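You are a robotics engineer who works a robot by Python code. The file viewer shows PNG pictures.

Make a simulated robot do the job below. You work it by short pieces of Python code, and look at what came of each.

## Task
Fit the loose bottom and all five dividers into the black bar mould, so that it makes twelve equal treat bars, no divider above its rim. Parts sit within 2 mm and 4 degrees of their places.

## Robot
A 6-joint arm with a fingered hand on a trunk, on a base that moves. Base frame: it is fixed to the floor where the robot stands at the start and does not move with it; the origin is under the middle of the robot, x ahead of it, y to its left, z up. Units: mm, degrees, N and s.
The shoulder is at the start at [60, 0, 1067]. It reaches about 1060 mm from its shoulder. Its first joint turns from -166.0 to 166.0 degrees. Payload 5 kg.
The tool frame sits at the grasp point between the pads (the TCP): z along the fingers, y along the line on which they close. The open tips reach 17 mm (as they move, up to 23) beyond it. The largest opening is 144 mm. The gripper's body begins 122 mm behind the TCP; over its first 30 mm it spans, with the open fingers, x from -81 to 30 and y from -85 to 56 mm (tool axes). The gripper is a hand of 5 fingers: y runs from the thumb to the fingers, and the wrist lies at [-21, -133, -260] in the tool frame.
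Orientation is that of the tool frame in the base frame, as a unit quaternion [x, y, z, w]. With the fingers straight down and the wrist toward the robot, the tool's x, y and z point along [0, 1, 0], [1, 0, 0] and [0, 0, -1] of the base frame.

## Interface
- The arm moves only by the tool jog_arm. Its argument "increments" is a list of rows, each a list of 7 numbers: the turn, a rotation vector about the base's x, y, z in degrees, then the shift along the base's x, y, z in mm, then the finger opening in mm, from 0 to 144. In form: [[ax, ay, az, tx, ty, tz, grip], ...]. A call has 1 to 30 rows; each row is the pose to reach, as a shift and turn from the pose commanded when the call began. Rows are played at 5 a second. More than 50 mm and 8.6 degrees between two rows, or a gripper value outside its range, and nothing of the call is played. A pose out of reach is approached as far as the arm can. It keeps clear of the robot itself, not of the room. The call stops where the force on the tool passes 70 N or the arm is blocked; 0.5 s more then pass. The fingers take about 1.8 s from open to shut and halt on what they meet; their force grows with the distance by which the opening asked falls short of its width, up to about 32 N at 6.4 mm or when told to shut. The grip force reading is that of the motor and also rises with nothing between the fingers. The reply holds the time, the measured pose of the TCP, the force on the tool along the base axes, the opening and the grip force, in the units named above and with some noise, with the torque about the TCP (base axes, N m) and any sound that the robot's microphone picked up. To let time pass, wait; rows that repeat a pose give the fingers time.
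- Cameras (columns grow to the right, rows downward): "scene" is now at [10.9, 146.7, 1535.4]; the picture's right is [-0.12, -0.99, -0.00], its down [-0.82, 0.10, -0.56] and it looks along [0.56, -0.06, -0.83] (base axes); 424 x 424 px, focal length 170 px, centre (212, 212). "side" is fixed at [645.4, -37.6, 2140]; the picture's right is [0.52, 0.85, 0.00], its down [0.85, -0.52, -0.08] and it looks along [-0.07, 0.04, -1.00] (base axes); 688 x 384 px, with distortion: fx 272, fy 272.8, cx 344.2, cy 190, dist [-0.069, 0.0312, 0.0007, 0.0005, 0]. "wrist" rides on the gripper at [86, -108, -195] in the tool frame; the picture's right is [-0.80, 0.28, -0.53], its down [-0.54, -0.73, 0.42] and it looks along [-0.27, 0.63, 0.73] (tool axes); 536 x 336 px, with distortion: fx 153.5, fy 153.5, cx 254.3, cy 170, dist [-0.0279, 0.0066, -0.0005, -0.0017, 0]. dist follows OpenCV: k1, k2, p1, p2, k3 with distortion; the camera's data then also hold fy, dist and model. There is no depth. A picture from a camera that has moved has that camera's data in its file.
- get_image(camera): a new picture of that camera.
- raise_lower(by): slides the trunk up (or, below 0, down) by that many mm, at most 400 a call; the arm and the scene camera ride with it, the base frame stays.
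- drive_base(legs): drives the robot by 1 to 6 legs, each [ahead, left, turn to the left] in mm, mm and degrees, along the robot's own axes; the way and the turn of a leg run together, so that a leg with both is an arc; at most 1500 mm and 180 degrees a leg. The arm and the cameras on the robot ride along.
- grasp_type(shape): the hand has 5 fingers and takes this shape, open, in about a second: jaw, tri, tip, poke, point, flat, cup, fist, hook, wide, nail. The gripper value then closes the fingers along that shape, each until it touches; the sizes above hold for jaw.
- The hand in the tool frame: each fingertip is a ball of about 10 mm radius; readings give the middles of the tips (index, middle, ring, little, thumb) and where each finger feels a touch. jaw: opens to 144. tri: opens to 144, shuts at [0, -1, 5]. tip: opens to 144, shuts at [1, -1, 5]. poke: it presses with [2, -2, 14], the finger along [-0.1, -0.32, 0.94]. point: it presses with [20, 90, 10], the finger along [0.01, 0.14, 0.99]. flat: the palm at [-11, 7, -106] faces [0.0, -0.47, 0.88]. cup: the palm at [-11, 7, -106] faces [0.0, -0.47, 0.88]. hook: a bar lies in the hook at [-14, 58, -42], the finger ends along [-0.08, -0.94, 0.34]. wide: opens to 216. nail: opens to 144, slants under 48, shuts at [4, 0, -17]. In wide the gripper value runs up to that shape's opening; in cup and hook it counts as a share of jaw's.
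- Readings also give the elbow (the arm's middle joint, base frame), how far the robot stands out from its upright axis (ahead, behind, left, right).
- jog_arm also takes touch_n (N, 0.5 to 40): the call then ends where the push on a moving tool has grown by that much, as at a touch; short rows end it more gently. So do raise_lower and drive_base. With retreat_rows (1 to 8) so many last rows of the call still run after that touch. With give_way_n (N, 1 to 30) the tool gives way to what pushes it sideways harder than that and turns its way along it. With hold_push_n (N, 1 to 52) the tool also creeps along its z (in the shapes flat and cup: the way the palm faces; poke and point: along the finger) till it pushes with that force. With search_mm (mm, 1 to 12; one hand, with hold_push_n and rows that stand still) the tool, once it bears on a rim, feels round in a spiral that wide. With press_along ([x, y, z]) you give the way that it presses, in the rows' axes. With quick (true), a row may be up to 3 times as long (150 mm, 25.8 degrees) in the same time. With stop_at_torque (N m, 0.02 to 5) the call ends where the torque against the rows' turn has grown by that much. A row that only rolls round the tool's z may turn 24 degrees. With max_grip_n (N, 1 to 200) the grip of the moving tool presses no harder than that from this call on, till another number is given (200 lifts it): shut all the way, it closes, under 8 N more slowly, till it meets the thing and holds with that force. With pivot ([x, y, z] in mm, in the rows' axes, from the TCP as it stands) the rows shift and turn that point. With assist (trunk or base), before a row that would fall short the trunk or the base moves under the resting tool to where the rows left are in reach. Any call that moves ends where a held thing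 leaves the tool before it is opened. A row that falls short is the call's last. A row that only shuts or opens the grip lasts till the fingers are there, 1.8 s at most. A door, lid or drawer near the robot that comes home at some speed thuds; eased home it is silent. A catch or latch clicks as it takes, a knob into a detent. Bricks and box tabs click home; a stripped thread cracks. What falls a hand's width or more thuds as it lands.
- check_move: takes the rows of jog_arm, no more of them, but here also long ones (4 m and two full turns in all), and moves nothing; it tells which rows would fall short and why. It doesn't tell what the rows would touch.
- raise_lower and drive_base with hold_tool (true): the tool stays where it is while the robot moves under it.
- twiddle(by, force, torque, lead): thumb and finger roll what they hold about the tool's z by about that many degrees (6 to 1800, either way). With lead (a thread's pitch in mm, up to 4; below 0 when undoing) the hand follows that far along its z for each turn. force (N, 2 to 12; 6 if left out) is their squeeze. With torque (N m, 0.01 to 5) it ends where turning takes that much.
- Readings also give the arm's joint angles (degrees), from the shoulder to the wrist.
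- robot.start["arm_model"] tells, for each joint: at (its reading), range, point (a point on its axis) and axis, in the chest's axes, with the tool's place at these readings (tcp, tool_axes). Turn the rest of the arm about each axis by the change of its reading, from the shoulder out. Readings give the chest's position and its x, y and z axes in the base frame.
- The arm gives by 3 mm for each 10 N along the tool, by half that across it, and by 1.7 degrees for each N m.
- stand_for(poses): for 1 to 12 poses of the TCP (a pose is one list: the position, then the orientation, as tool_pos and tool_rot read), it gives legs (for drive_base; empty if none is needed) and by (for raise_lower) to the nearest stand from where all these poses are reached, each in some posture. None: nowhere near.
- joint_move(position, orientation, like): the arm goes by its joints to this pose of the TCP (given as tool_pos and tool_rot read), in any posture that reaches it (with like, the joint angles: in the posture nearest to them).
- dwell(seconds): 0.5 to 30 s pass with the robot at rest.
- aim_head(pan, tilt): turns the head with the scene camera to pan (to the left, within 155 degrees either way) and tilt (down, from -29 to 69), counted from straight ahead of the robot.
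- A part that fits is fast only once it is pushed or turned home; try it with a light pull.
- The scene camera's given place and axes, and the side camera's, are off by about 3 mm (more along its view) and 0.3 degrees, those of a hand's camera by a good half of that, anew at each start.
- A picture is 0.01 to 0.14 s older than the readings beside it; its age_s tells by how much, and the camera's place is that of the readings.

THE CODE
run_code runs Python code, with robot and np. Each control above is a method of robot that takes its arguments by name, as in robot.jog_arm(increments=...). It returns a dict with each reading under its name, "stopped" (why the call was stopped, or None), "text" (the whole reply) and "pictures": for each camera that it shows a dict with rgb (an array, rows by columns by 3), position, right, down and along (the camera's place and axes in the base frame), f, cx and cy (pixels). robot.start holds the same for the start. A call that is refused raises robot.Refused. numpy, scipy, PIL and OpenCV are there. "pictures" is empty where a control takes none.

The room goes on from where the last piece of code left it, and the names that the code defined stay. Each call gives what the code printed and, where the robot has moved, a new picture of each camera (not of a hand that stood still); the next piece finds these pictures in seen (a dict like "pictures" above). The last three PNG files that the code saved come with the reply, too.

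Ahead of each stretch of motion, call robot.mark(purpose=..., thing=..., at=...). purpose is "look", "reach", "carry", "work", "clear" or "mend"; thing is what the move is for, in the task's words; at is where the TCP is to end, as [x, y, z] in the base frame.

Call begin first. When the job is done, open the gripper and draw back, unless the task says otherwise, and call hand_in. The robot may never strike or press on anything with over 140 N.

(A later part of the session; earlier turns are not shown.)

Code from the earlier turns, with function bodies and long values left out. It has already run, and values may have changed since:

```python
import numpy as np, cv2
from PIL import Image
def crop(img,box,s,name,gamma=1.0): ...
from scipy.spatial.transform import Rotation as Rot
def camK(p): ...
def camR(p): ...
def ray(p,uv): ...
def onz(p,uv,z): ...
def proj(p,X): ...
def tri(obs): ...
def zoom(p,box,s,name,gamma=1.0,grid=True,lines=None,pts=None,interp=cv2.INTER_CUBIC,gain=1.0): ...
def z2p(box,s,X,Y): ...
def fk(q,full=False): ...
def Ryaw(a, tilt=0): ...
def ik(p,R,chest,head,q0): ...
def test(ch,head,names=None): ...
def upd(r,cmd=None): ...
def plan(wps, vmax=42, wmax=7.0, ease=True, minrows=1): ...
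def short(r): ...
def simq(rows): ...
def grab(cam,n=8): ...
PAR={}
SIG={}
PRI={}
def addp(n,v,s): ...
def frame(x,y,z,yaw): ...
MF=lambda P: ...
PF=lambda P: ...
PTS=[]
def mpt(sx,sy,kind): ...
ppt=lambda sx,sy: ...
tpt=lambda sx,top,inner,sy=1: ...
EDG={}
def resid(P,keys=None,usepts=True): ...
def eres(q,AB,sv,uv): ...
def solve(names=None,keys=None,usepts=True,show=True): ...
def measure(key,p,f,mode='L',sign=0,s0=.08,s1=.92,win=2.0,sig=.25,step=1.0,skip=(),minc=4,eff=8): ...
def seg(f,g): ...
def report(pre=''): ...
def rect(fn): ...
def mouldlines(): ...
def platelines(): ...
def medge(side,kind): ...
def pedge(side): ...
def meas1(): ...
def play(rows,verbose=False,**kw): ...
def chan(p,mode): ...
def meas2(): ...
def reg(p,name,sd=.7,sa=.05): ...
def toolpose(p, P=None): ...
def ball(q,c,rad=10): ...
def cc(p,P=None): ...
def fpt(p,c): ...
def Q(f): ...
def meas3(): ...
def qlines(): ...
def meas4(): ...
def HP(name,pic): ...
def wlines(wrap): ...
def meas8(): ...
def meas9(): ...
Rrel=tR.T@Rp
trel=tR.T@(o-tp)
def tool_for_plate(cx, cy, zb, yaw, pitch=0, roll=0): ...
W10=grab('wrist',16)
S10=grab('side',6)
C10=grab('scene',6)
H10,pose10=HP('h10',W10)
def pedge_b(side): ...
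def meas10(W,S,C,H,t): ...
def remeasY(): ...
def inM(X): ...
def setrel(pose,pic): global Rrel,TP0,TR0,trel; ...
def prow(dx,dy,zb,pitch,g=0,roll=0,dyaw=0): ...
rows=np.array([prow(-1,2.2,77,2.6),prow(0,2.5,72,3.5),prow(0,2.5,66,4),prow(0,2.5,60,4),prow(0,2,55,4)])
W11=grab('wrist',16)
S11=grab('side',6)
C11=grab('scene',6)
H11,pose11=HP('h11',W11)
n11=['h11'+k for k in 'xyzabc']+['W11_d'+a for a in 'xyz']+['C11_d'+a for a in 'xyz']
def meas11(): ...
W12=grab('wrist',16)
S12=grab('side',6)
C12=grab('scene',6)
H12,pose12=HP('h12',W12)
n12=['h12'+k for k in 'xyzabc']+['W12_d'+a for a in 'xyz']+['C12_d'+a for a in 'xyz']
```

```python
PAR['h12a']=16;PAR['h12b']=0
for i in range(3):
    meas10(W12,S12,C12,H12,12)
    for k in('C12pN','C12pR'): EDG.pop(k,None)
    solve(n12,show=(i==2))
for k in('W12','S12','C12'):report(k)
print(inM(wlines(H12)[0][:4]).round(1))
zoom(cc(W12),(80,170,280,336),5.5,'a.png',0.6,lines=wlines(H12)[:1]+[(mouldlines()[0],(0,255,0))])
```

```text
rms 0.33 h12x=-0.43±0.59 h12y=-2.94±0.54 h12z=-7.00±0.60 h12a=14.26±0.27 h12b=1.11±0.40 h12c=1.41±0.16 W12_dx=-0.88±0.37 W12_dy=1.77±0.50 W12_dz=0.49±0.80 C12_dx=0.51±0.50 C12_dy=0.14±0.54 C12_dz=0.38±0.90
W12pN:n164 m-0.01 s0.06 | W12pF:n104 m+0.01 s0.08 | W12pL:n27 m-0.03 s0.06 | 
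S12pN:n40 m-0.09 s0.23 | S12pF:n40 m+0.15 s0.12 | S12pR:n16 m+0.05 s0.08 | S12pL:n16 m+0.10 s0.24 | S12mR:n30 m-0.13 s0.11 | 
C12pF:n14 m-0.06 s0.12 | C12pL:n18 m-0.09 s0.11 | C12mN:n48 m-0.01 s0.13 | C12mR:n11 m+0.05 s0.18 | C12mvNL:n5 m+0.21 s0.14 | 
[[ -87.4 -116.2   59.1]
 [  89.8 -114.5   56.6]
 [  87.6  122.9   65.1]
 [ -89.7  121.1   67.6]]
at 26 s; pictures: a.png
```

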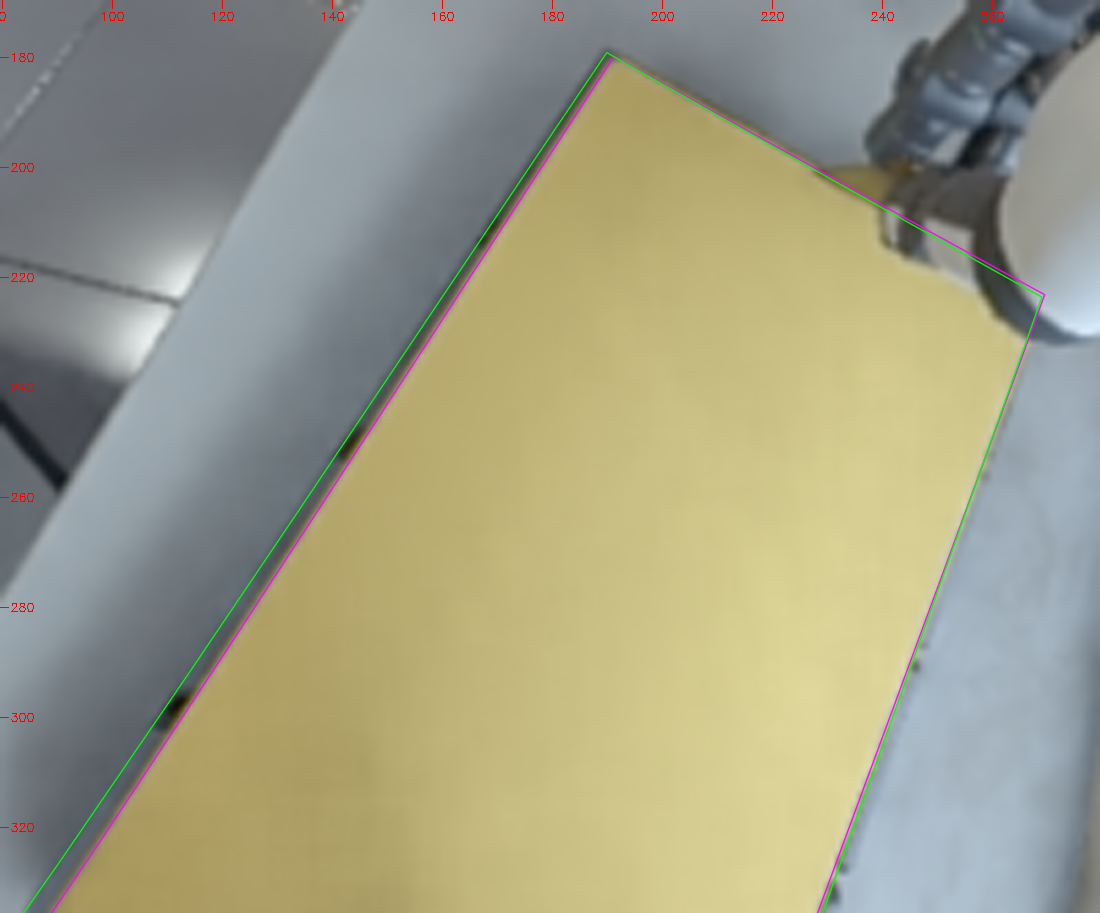

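```python
setrel(pose12,W12)
rows=np.array([prow(0,2.4,57.5,2.5,roll=.5,dyaw=.35),prow(0,.9,54.5,2.7,roll=.3,dyaw=.25),prow(0,.5,51,2.7,dyaw=.2),prow(0,.4,45,2.4,dyaw=.2),prow(0,.3,35,1.8,dyaw=.2),prow(0,.3,25,1.3,dyaw=.2),prow(0,.3,15,.8,dyaw=.2),prow(0,.3,8,.5,dyaw=.2),prow(0,.3,3,.3,dyaw=.2),prow(0,.3,0,.3,dyaw=.2)]);print(rows.round(2))
r=play(rows,verbose=True,touch_n=5)
W13=grab('wrist',16);reg(W13,'W13',1.1);S13=grab('side',6);C13=grab('scene',6);reg(C13,'C13',1.1,.04)
zoom(cc(W13),(60,120,320,336),4,'a.png',0.7,lines=mouldlines()[:1])
zoom(cc(S13),(360,85,460,175),10,'b.png',0.6)
zoom(cc(C13),(60,180,170,275),10,'c.png',0.6,lines=mouldlines()[:1])
```

```text
[[ 4.500e-01 -3.000e-01 -2.300e-01  2.000e-02 -1.580e+00 -1.750e+00
   0.000e+00]
 [ 6.600e-01 -5.000e-01 -3.300e-01 -1.000e-02 -3.350e+00 -4.350e+00
   0.000e+00]
 [ 6.600e-01 -8.000e-01 -3.700e-01 -3.000e-01 -3.760e+00 -7.850e+00
   0.000e+00]
 [ 3.600e-01 -8.100e-01 -3.700e-01 -3.100e-01 -3.460e+00 -1.445e+01
   0.000e+00]
 [-2.400e-01 -8.200e-01 -3.700e-01 -3.300e-01 -2.770e+00 -2.566e+01
   0.000e+00]
 [-7.400e-01 -8.400e-01 -3.700e-01 -3.400e-01 -2.120e+00 -3.668e+01
   0.000e+00]
 [-1.240e+00 -8.500e-01 -3.600e-01 -3.600e-01 -1.480e+00 -4.770e+01
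   0.000e+00]
 [-1.540e+00 -8.600e-01 -3.600e-01 -3.700e-01 -1.110e+00 -5.531e+01
   0.000e+00]
 [-1.740e+00 -8.600e-01 -3.600e-01 -3.700e-01 -8.500e-01 -6.072e+01
   0.000e+00]
 [-1.740e+00 -8.600e-01 -3.600e-01 -3.700e-01 -8.500e-01 -6.372e+01
   0.000e+00]]
clock: 27.6
tool_pos: [475.8, 558.2, 930.6]
tool_rot: [-0.004, 0.995, -0.102, 0.007]
ft_force: [0.6, 1.7, -0.8]
torque: [0.16, 0.03, -0.01]
finger_gap: 0.2
gripper_force: 32.0
shape: tri
fingertips: [[10.1, 7.1, 5.6], [-14.4, 8.2, 5.8], [-35.0, -5.9, -92.5], [-52.1, -7.4, -99.2], [0.0, -10.1, 4.3]]
touch: [[10.3, -0.1, 7.9], [-13.9, 0.1, 7.0], -, -, [0.5, -2.6, 2.3]]
joint angles: [-56.7, 44.9, 0.0, 61.0, -0.5, 62.3, -58.0]
elbow: [271.1, 140.7, 1288.5]
joints allow a turn about the tool's z of: [110.0, -30.0]
trunk travel left (down, up): [-476.0, 114.0]
robot x, y, heading: [59.9, -92.4, 0.2]
stands out: [505.0, 319.0, 735.0, 319.0]
chest position: [61.1, -91.8, 1066.5]
chest axes: [[1.0, 0.0032, -0.0009], [-0.0032, 1.0, -0.0024], [0.0009, 0.0024, 1.0]]
head pan, tilt: [-6.6, 55.8]
stopped in row 4: the force on the tool changed by as much as was asked; the commanded pose now lies on the row's line, as far along as the tool got
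at 28 s; pictures: scene, wrist, side, a.png, b.png, c.png
```

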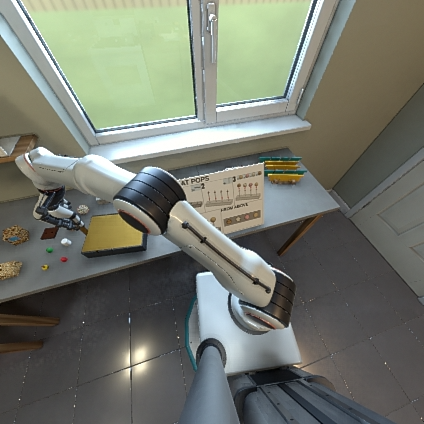

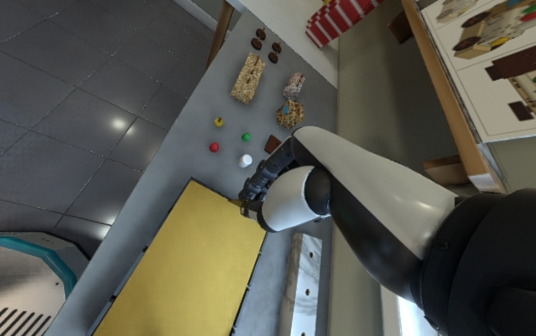

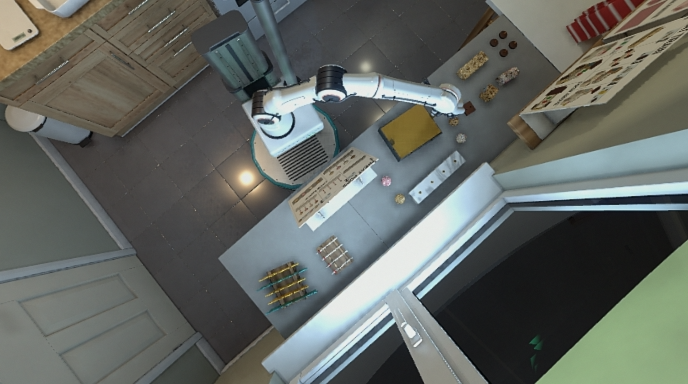

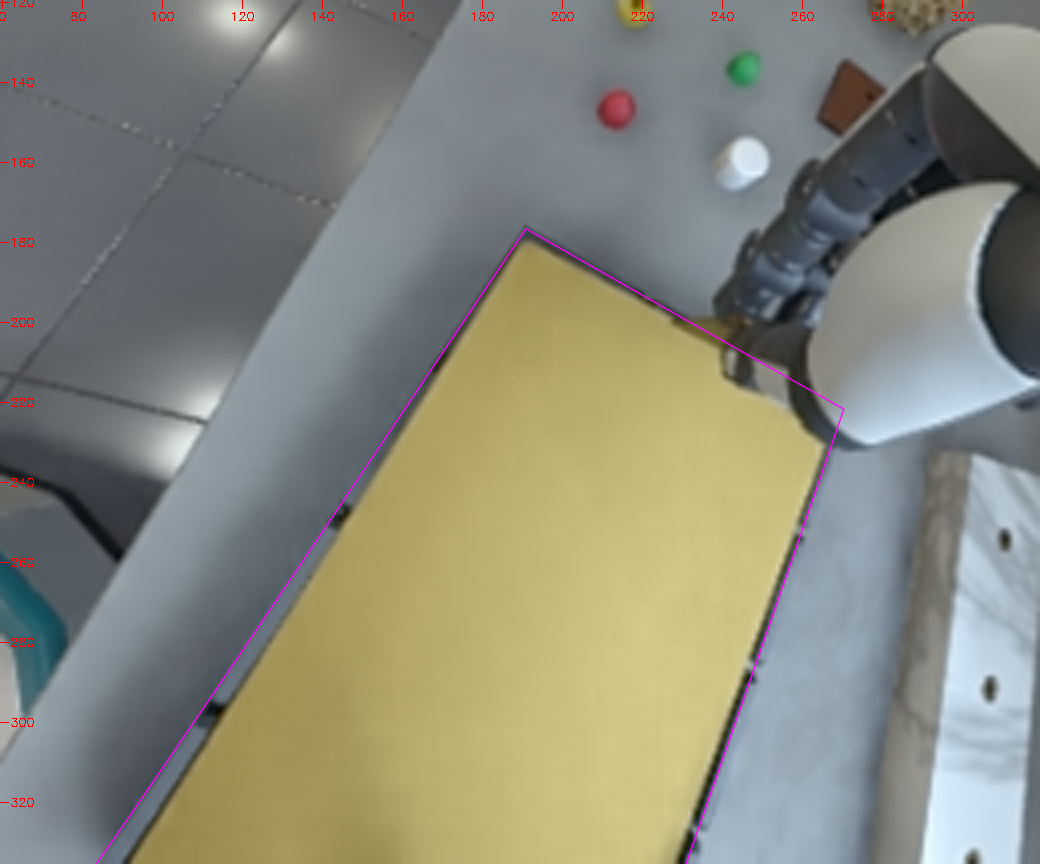

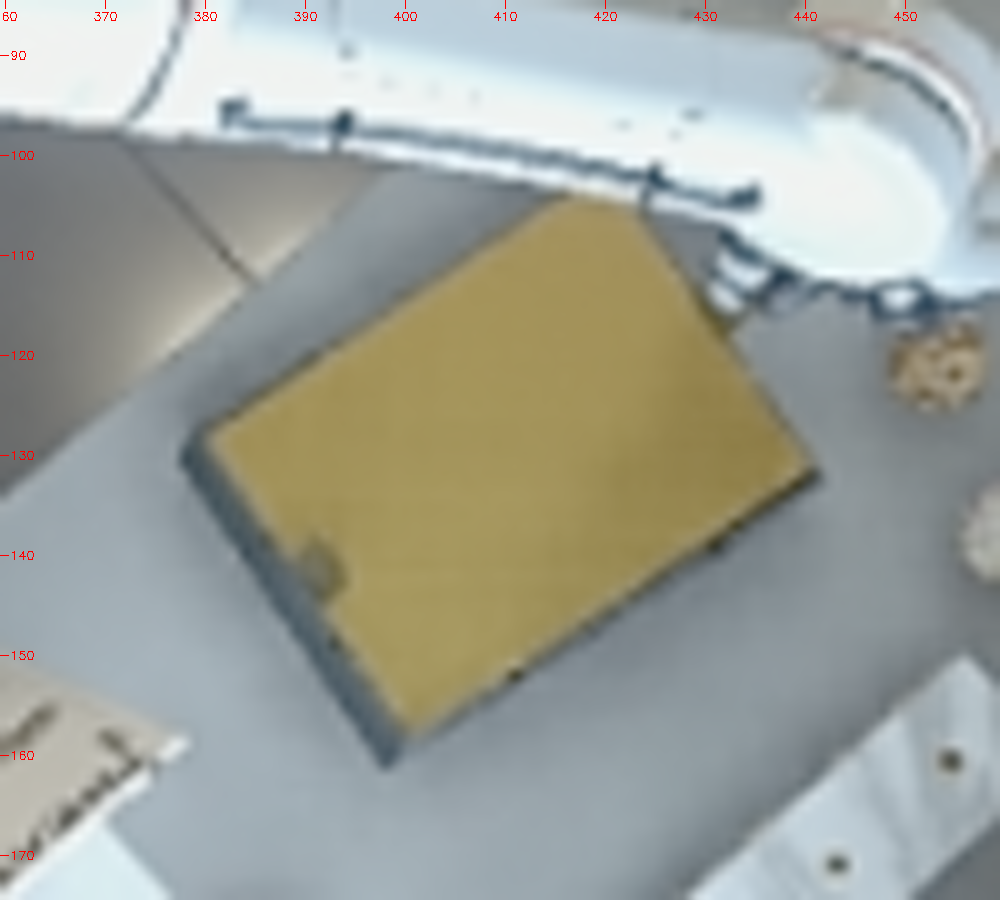

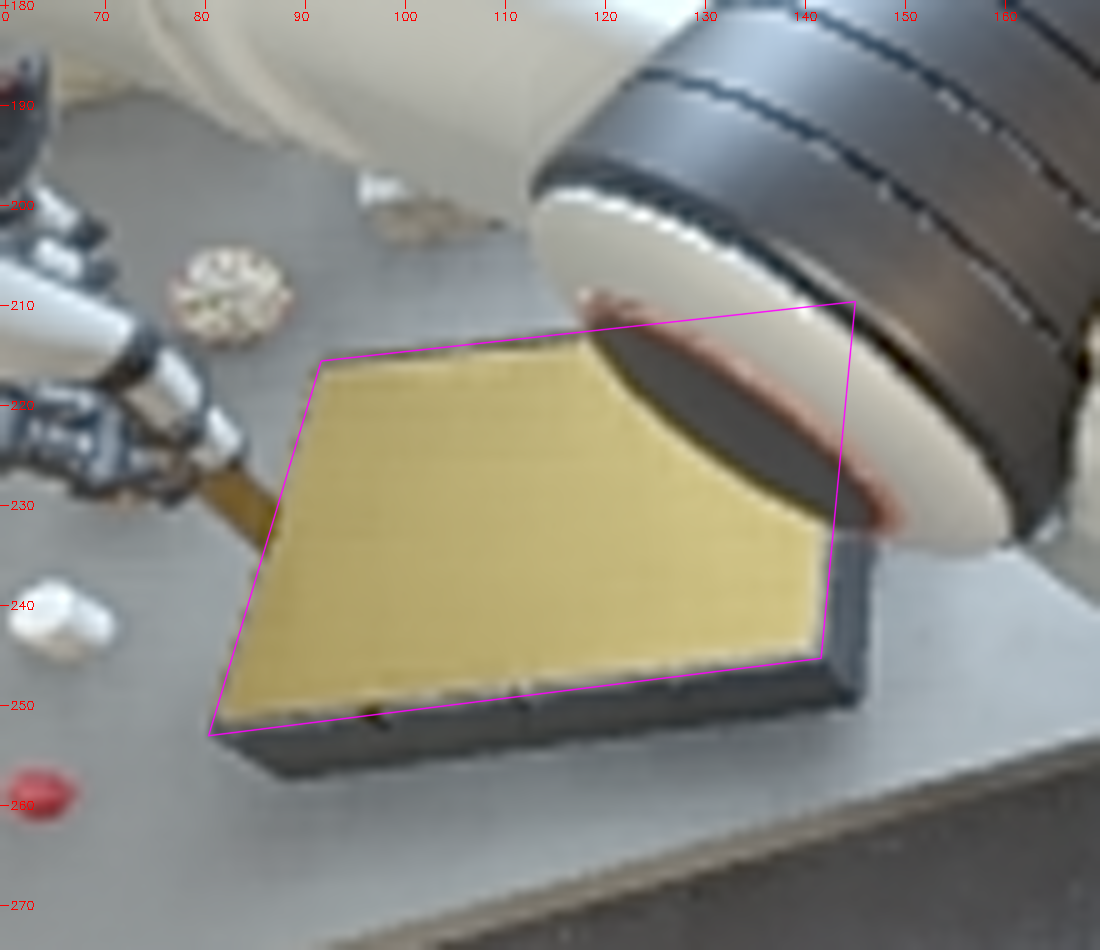

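```python
H13,pose13=HP('h13',W13)
for k in 'xyzabc': PAR['h13'+k]=PAR['h12'+k]
for k in 'xyz': PRI['h13'+k]=PAR['h12'+k];SIG['h13'+k]=1
PAR['h13a']=15.5
n13=['h13'+k for k in 'xyzabc']+['W13_d'+a for a in 'xyz']+['C13_d'+a for a in 'xyz']
for i in range(3):
    meas10(W13,S13,C13,H13,13)
    for k in('C13pN','C13pR','S13pR'): EDG.pop(k,None)
    solve(n13,show=(i==2))
for k in('W13','S13','C13'):report(k)
print(inM(wlines(H13)[0][:4]).round(1))
zoom(cc(W13),(160,165,250,245),11,'a.png',0.6,lines=wlines(H13)[:1]+[(mouldlines()[0],(0,255,0))])
zoom(cc(W13),(75,240,175,336),10,'b.png',0.6,lines=wlines(H13)[:1]+[(mouldlines()[0],(0,255,0))])
zoom(cc(W13),(200,220,290,336),9,'c.png',0.6,lines=wlines(H13)[:1]+[(mouldlines()[0],(0,255,0))])
```

```text
rms 0.32 h13x=-0.71±0.56 h13y=-2.56±0.60 h13z=-6.94±0.64 h13a=15.11±0.30 h13b=1.85±0.39 h13c=2.71±0.16 W13_dx=-0.82±0.37 W13_dy=-0.79±0.57 W13_dz=0.02±0.77 C13_dx=0.51±0.50 C13_dy=0.05±0.54 C13_dz=0.09±0.88
W13pN:n162 m-0.02 s0.07 | W13pF:n104 m+0.01 s0.09 | W13pL:n27 m+0.00 s0.07 | 
S13pN:n40 m-0.07 s0.12 | S13pF:n40 m+0.15 s0.07 | S13pL:n16 m+0.01 s0.11 | S13mR:n30 m-0.12 s0.11 | 
C13pF:n14 m-0.07 s0.13 | C13pL:n18 m-0.06 s0.14 | C13mN:n48 m+0.02 s0.12 | C13mR:n11 m+0.02 s0.21 | C13mvNL:n5 m+0.19 s0.13 | 
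[[ -84.9 -120.5   50.2]
 [  92.2 -115.6   45.5]
 [  86.   121.4   59.3]
 [ -91.1  116.5   64. ]]
at 28 s; pictures: a.png, b.png, c.png
```

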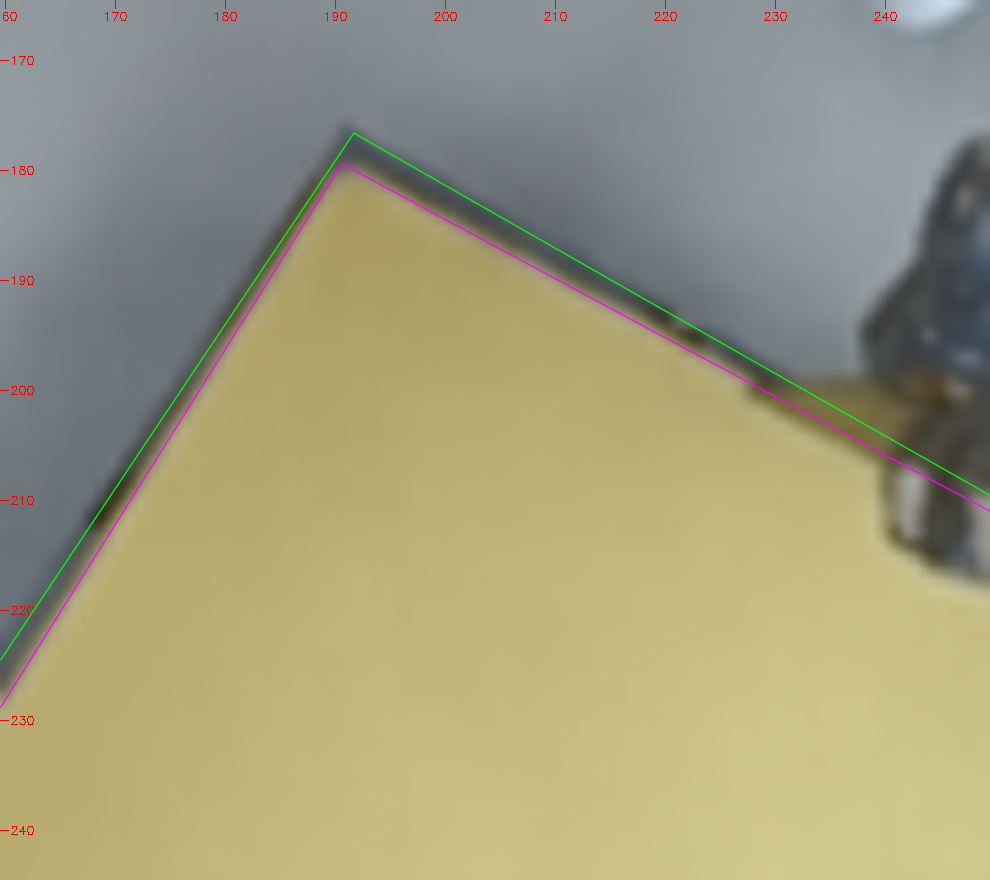

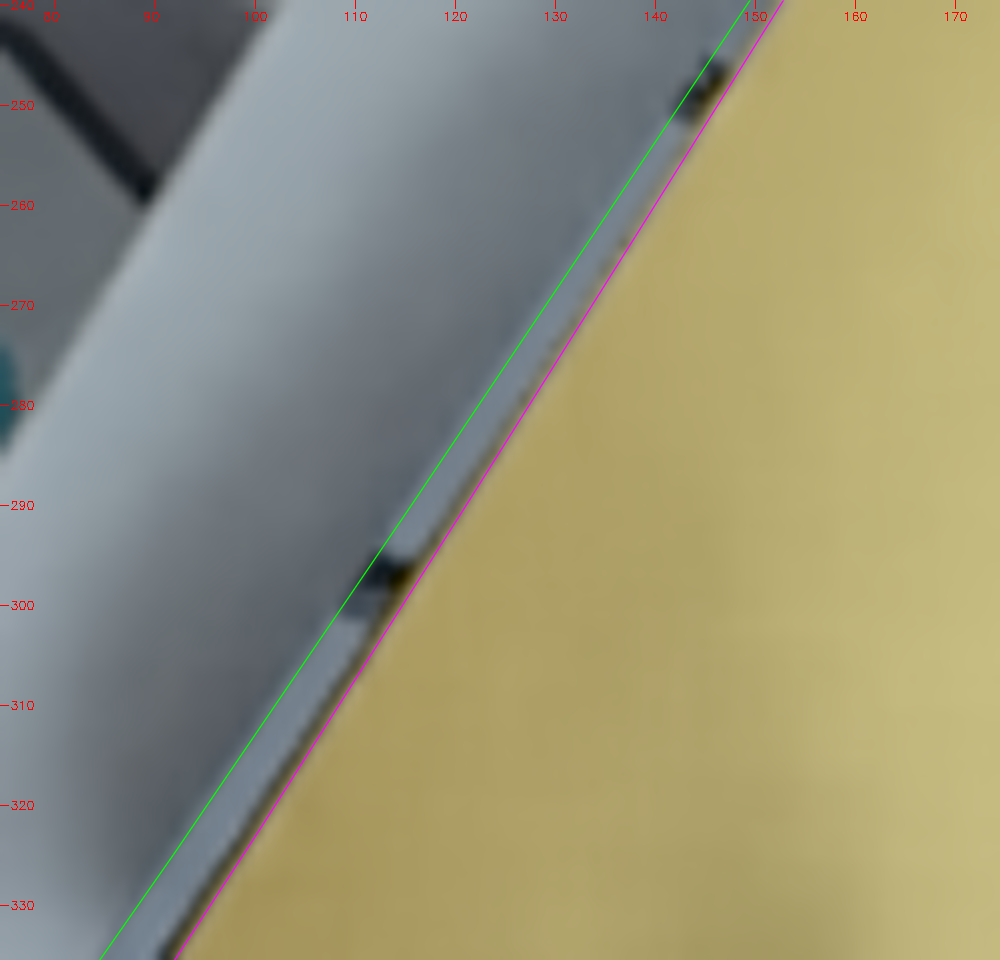

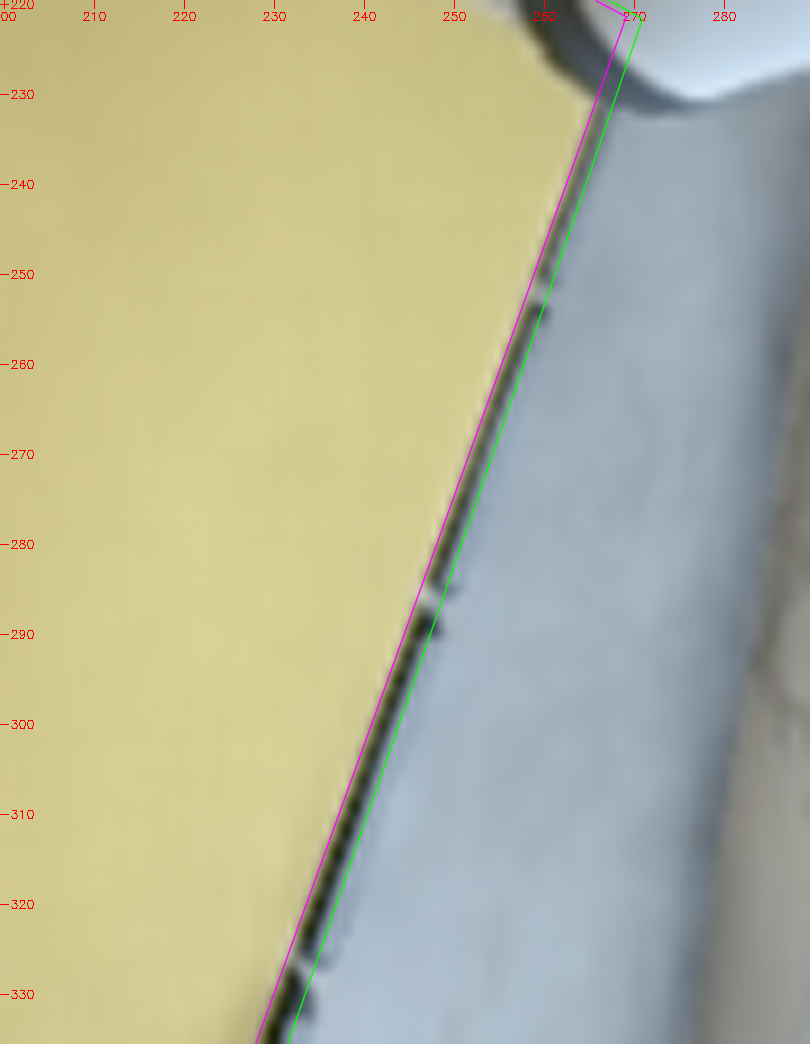

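```python
setrel(pose13,W13)
rows=np.array([prow(.6,.5,53,3.3,roll=1,dyaw=.7),prow(.6,.5,52.5,3.3,roll=.7,dyaw=.3),prow(.6,.5,49.5,3.3,roll=.5,dyaw=.3),prow(.6,.5,45,3,roll=.5,dyaw=.3),prow(.6,.4,36,2.4,roll=.5,dyaw=.3),prow(.6,.3,26,1.8,roll=.5,dyaw=.3),prow(.6,.3,16,1.2,roll=.5,dyaw=.3),prow(.6,.3,8,.7,roll=.5,dyaw=.3),prow(.6,.3,3,.4,roll=.5,dyaw=.3),prow(.6,.3,0,.4,roll=.5,dyaw=.3)])
np.set_printoptions(suppress=True,linewidth=160);print(rows.round(2))
r=play(rows,verbose=True,touch_n=6)
W14=grab('wrist',16);reg(W14,'W14',1.1);S14=grab('side',6);C14=grab('scene',6);reg(C14,'C14',1.1,.04)
zoom(cc(W14),(60,120,320,336),4,'a.png',0.7,lines=mouldlines()[:1])
zoom(cc(S14),(360,85,460,175),10,'b.png',0.6)
zoom(cc(C14),(60,180,170,275),10,'c.png',0.6,lines=mouldlines()[:1])
```

```text
[[ -0.    -0.52  -0.9    1.18   0.02   0.2    0.  ]
 [  0.    -0.82  -1.3    1.56   0.02  -0.3    0.  ]
 [  0.01  -1.02  -1.3    1.29   0.02  -3.29   0.  ]
 [ -0.29  -1.03  -1.29   1.27   0.42  -8.39   0.  ]
 [ -0.89  -1.05  -1.28   1.24   1.12 -18.59   0.  ]
 [ -1.49  -1.07  -1.27   1.22   1.81 -29.79   0.  ]
 [ -2.09  -1.09  -1.26   1.19   2.59 -41.     0.  ]
 [ -2.59  -1.11  -1.25   1.16   3.23 -50.02   0.  ]
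 [ -2.89  -1.12  -1.25   1.15   3.61 -55.64   0.  ]
 [ -2.89  -1.12  -1.25   1.15   3.61 -58.64   0.  ]]
clock: 29.1
tool_pos: [476.8, 557.6, 928.8]
tool_rot: [0.012, 0.995, -0.102, 0.016]
ft_force: [0.5, 0.0, -2.8]
torque: [0.3, -0.01, -0.07]
finger_gap: 0.2
gripper_force: 32.3
shape: tri
fingertips: [[14.1, 5.1, 5.5], [-13.3, 8.2, 6.0], [-35.0, -5.9, -92.5], [-52.1, -7.4, -99.2], [0.8, -10.4, 4.3]]
touch: [[13.2, -1.2, 7.9], [-12.0, 0.8, 6.8], -, -, [1.5, -3.7, -0.1]]
joint angles: [-57.1, 44.0, 0.0, 62.7, -1.4, 59.9, -55.1]
elbow: [267.4, 137.2, 1294.0]
joints allow a turn about the tool's z of: [100.0, -30.0]
trunk travel left (down, up): [-476.0, 114.0]
robot x, y, heading: [59.8, -92.4, 0.2]
stands out: [505.0, 319.0, 734.0, 319.0]
chest position: [60.9, -91.9, 1066.4]
chest axes: [[1.0, 0.0031, -0.0008], [-0.0032, 1.0, -0.0024], [0.0008, 0.0024, 1.0]]
head pan, tilt: [-6.6, 55.8]
stopped in row 5: the force on the tool changed by as much as was asked; the commanded pose now lies on the row's line, as far along as the tool got
at 29 s; pictures: scene, wrist, side, a.png, b.png, c.png
```

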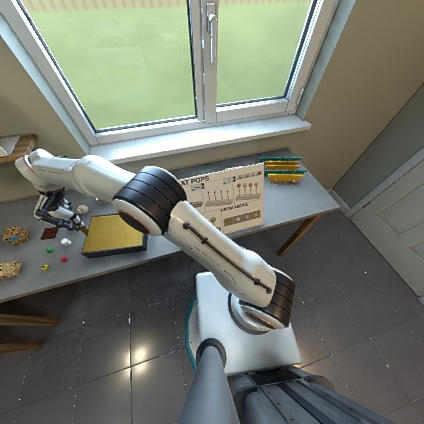

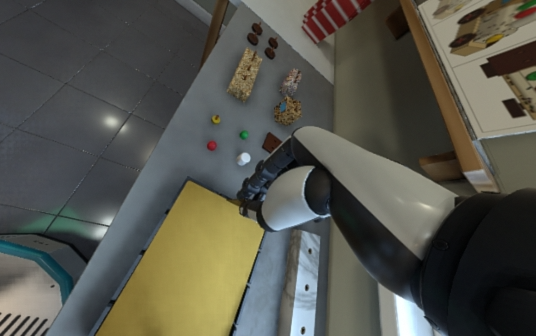

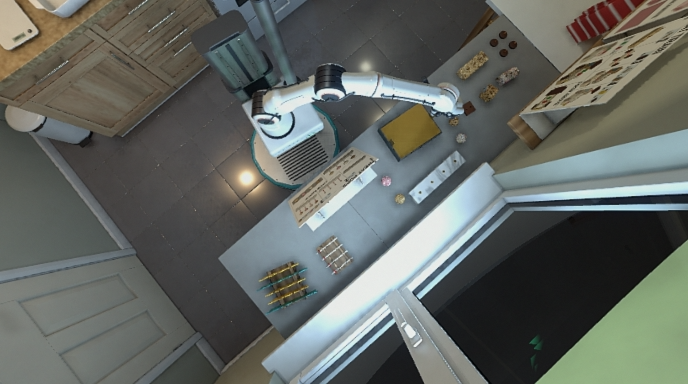

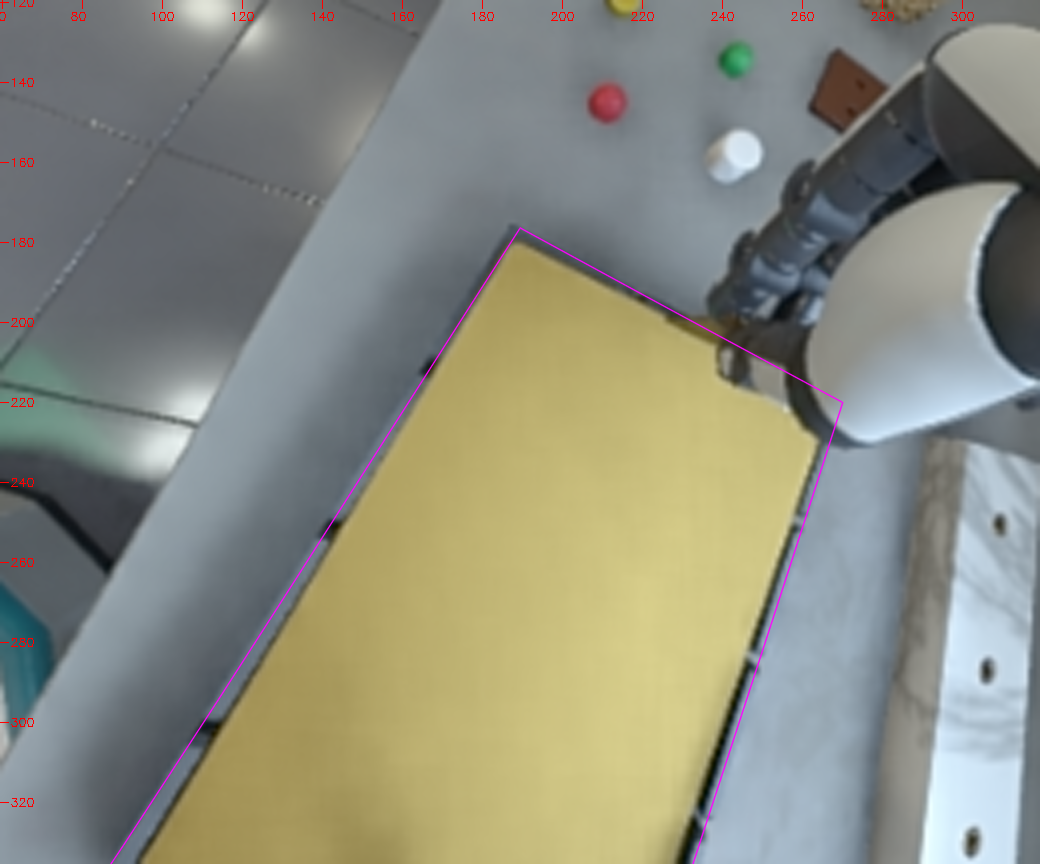

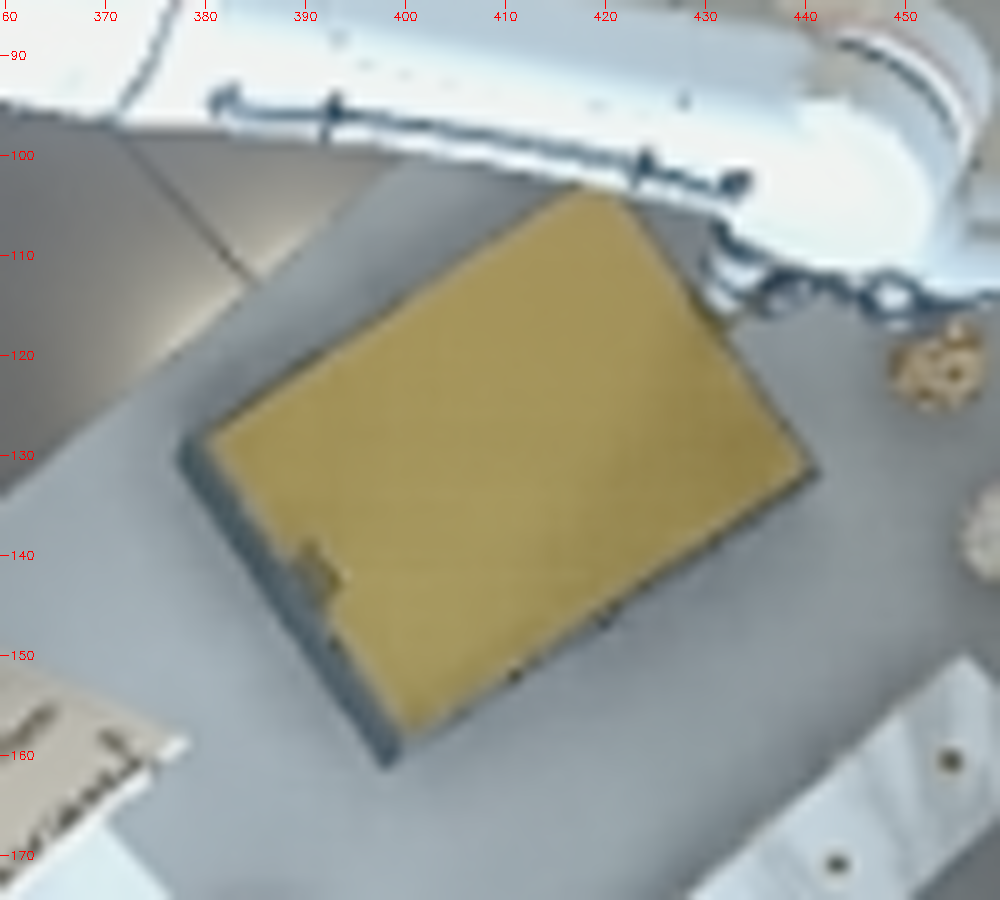

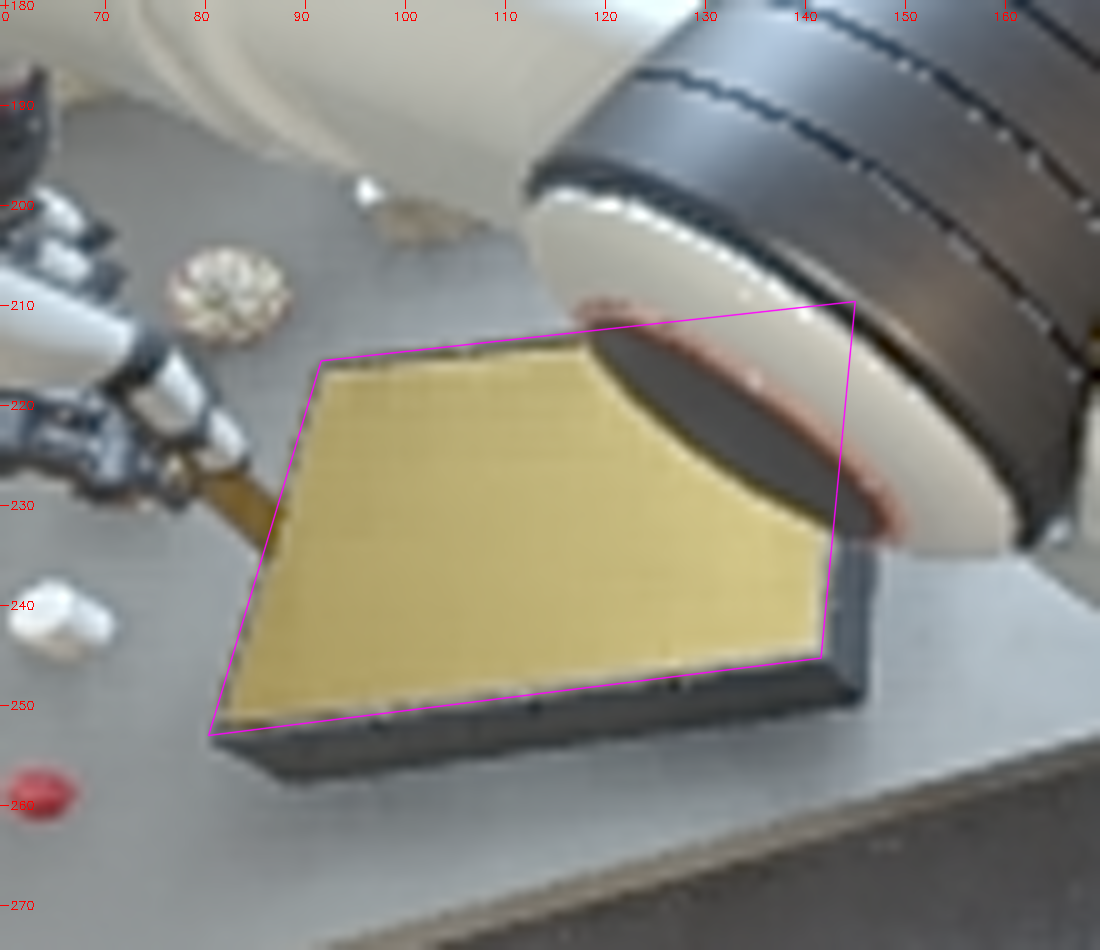

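```python
H14,pose14=HP('h14',W14)
for k in 'xyzabc': PAR['h14'+k]=PAR['h13'+k]
for k in 'xyz': PRI['h14'+k]=PAR['h13'+k];SIG['h14'+k]=1
n14=['h14'+k for k in 'xyzabc']+['W14_d'+a for a in 'xyz']+['C14_d'+a for a in 'xyz']
for i in range(3):
    meas10(W14,S14,C14,H14,14)
    for k in('C14pN','C14pR','S14pR','C14mN','C14mR','C14mvNL','S14mR'): EDG.pop(k,None)
    solve(n14,show=(i==2))
for k in('W14','S14','C14'):report(k)
print(inM(wlines(H14)[0][:4]).round(1))
def mshift(S,C,t):
    ks=[]
    measure('tmpS',S,medge('R','foot'),win=1.5,sig=.3);measure('tmpN1',C,medge('N','foot'),win=1.5,s0=.08,s1=.4);measure('tmpN2',C,medge('N','foot'),win=1.5,s0=.6,s1=.92);measure('tmpR',C,medge('R','foot'),win=1.3,s0=.05,s1=.35)
    measure('tmpV',C,seg(mpt(-1,1,'foot'),mpt(-1,1,'top')),s0=.2,s1=.8)
    print(t,end=' ');report('tmp')
    for k in list(EDG):
        if k.startswith('tmp'): EDG.pop(k)
for S_,C_,t in[(S10,C10,10),(S12,C12,12),(S13,C13,13),(S14,C14,14)]: mshift(S_,C_,t)
zoom(cc(W14),(160,165,250,245),12,'a.png',0.6,lines=wlines(H14)[:1],interp=cv2.INTER_LANCZOS4)
zoom(cc(W14),(215,220,285,320),11,'b.png',0.6,interp=cv2.INTER_LANCZOS4)
a=np.hstack([zoom(cc(p),(76,208,112,262),15,None,0.6,interp=cv2.INTER_LANCZOS4) for p in (C13,C14)]);Image.fromarray(a).save('c.png')
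```

```text
rms 0.31 h14x=0.37±0.59 h14y=-2.94±0.60 h14z=-6.67±0.68 h14a=15.30±0.31 h14b=3.07±0.41 h14c=4.71±0.16 W14_dx=-0.52±0.40 W14_dy=-0.70±0.63 W14_dz=-0.35±0.92 C14_dx=-0.45±0.86 C14_dy=0.25±0.76 C14_dz=-0.13±0.90
W14pN:n160 m-0.00 s0.07 | W14pF:n104 m+0.00 s0.09 | W14pL:n27 m+0.02 s0.06 | 
S14pN:n40 m-0.11 s0.09 | S14pF:n40 m+0.16 s0.11 | S14pL:n16 m-0.04 s0.13 | 
C14pF:n14 m+0.01 s0.15 | C14pL:n18 m+0.03 s0.11 | 
[[ -85.  -121.4   47.3]
 [  92.1 -115.7   41.1]
 [  84.9  121.2   55.7]
 [ -92.2  115.5   61.9]]
10 tmpS:n30 m-0.13 s0.10 | tmpN1:n18 m+0.02 s0.13 | tmpN2:n18 m+0.04 s0.14 | tmpR:n11 m+0.07 s0.17 | tmpV:n5 m+0.21 s0.17 | 
12 tmpS:n30 m-0.13 s0.11 | tmpN1:n18 m-0.02 s0.14 | tmpN2:n18 m+0.05 s0.13 | tmpR:n11 m+0.05 s0.18 | tmpV:n5 m+0.21 s0.14 | 
13 tmpS:n30 m-0.12 s0.11 | tmpN1:n18 m+0.04 s0.11 | tmpN2:n18 m+0.03 s0.13 | tmpR:n11 m+0.02 s0.21 | tmpV:n5 m+0.19 s0.13 | 
14 tmpS:n30 m-0.33 s0.18 | tmpN1:n18 m+0.39 s0.14 | tmpN2:n18 m+0.66 s0.16 | tmpR:n11 m-0.21 s0.17 | tmpV:n5 m+0.77 s0.09 |
at 29 s; pictures: a.png, b.png, c.png
```

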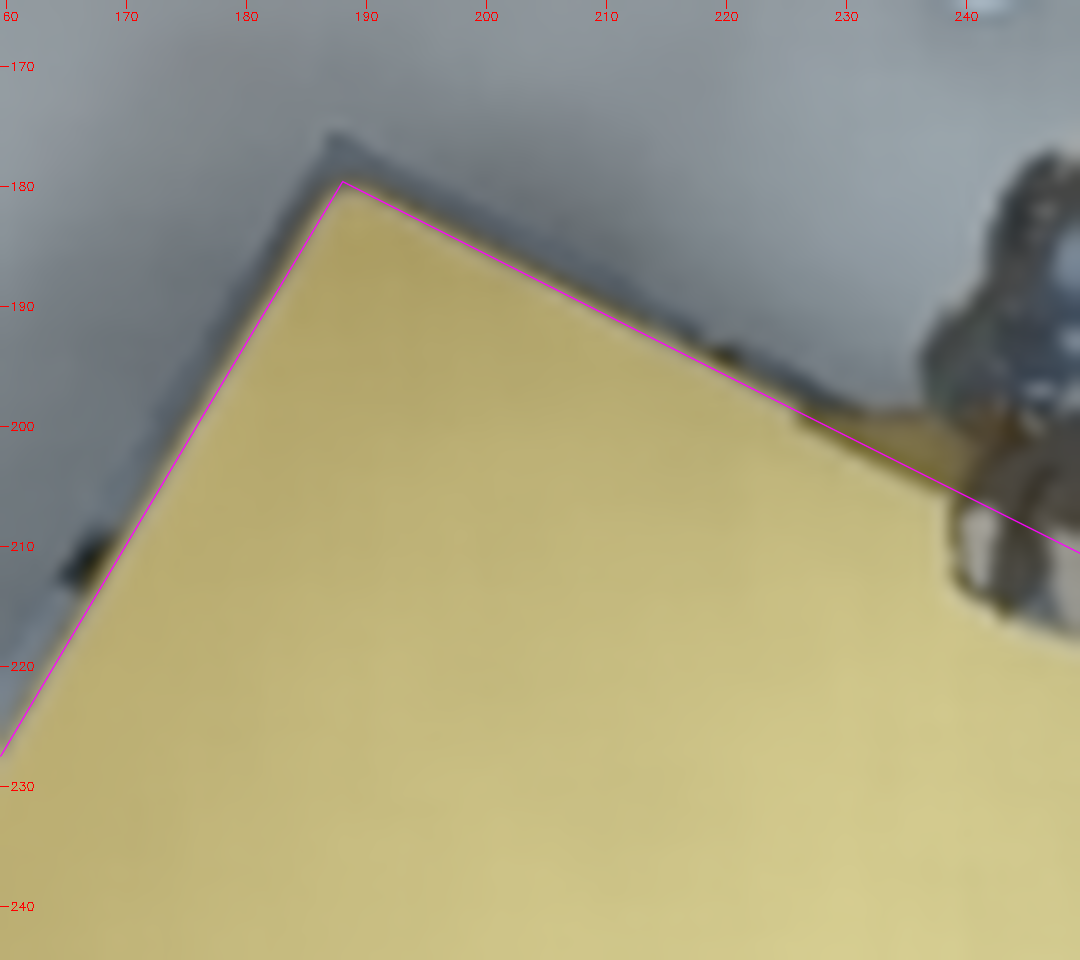

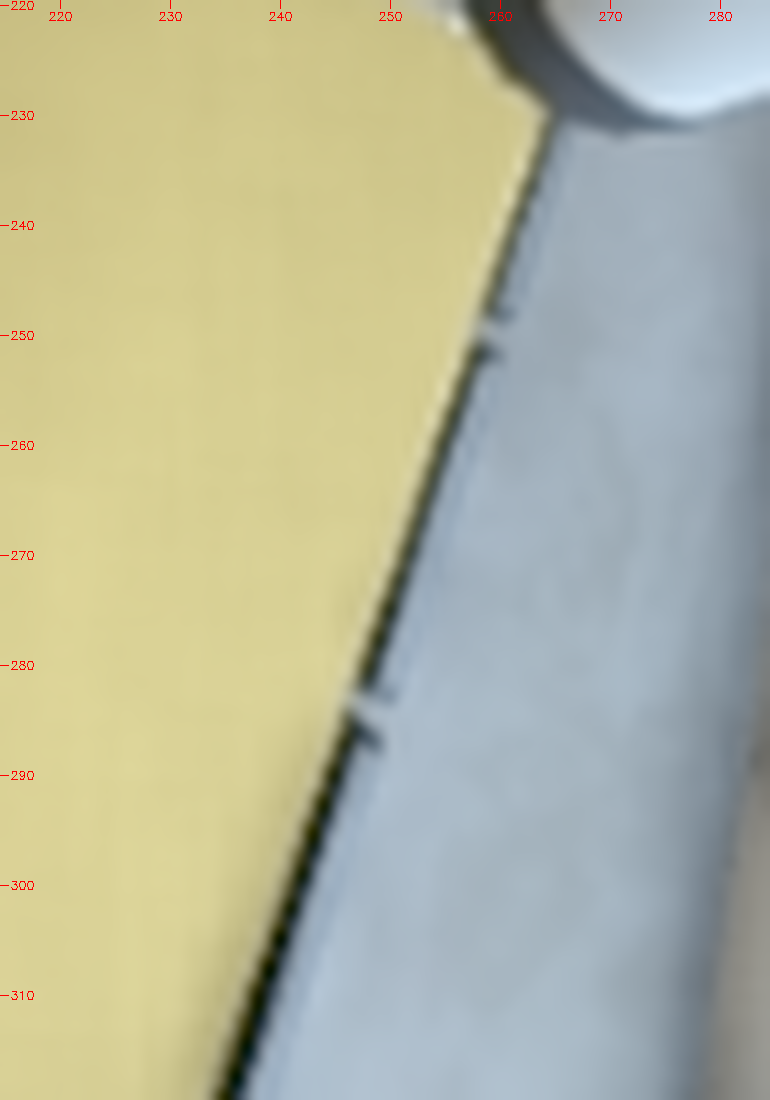

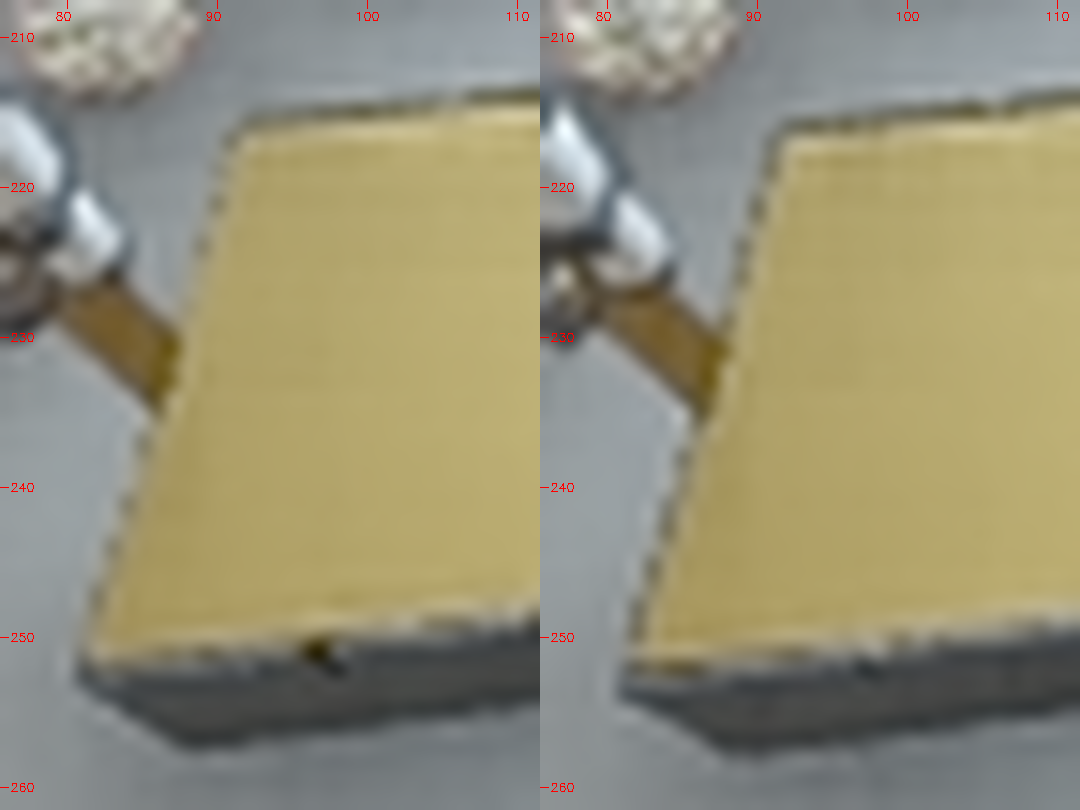

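```python
def retire(tag):
    # older pictures keep the mould's pose of that time
    for n in('mx','my','myaw'): addp(n+tag,PAR[n],20 if n!='myaw' else 5)
    w=lambda f:(lambda P:f({**P,'mx':P['mx'+tag],'my':P['my'+tag],'myaw':P['myaw'+tag]}))
    for k,(p,f,sv,uv,s) in list(EDG.items()):
        if not getattr(f,'old',0): g=w(f);g.old=1;EDG[k]=(p,g,sv,uv,s)
    for i,(p,f,uv,s) in enumerate(PTS):
        if not getattr(f,'old',0): g=w(f);g.old=1;PTS[i]=(p,g,uv,s)
retire('_a')
for n in('mx','my','myaw'): PRI[n]=PAR[n]
def K(*pre): return [k for k in EDG if k.startswith(pre)]
for i in range(2):
    measure('S14mR',S14,medge('R','foot'),win=1.5,sig=.2);measure('C14mN',C14,medge('N','foot'),win=1.5,sig=.2,eff=16);measure('C14mR',C14,medge('R','foot'),win=1.3,s0=.05,s1=.35,sig=.3)
    measure('C14mV',C14,seg(mpt(-1,1,'foot'),mpt(-1,1,'top')),s0=.2,s1=.8,eff=3,sig=.3)
    measure('W14mL',W14,medge('L','top'),s0=.03,s1=.25,win=1.8,eff=4);measure('W14mN',W14,medge('N','top'),s0=.86,s1=.98,win=2,eff=4)
    solve(['mx','my','myaw']+n14,keys=K('S14','C14','W14'),usepts=False)
report('W14');report('C14');print([round(PAR[n]-PAR[n+'_a'],2) for n in('mx','my','myaw')])
print(inM(wlines(H14)[0][:4]).round(1))
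zoom(cc(W14),(80,165,280,336),5.5,'a.png',0.6,lines=[(mouldlines()[0],(0,255,0))])
```

```text
rms 0.36 mx=478.06±0.58 my=442.76±0.32 myaw=1.53±0.18 h14x=0.79±0.62 h14y=-3.12±0.61 h14z=-6.48±0.66 h14a=15.52±0.31 h14b=2.68±0.42 h14c=4.58±0.16 W14_dx=-0.53±0.41 W14_dy=-2.52±0.52 W14_dz=2.08±1.03 C14_dx=2.77±0.67 C14_dy=-0.04±0.59 C14_dz=-0.16±0.94
rms 0.37 mx=478.00±0.58 my=442.73±0.32 myaw=1.53±0.18 h14x=0.80±0.62 h14y=-3.08±0.61 h14z=-6.41±0.66 h14a=15.50±0.31 h14b=2.66±0.42 h14c=4.57±0.16 W14_dx=-0.56±0.41 W14_dy=-2.33±0.52 W14_dz=1.95±1.02 C14_dx=2.68±0.67 C14_dy=-0.05±0.59 C14_dz=-0.14±0.93
W14pN:n160 m+0.02 s0.08 | W14pF:n104 m+0.05 s0.10 | W14pL:n27 m+0.01 s0.06 | W14mL:n20 m+0.09 s0.51 | W14mN:n16 m-0.14 s0.23 | 
C14pF:n14 m-0.20 s0.15 | C14pL:n18 m-0.05 s0.12 | C14mN:n48 m+0.03 s0.15 | C14mR:n11 m+0.08 s0.17 | C14mV:n5 m+0.19 s0.06 | 
[0.88, -1.16, 0.38]
[[ -86.8 -121.1   47.8]
 [  90.4 -116.7   43. ]
 [  84.9  120.2   58.5]
 [ -92.2  115.9   63.3]]
at 29 s; pictures: a.png
```

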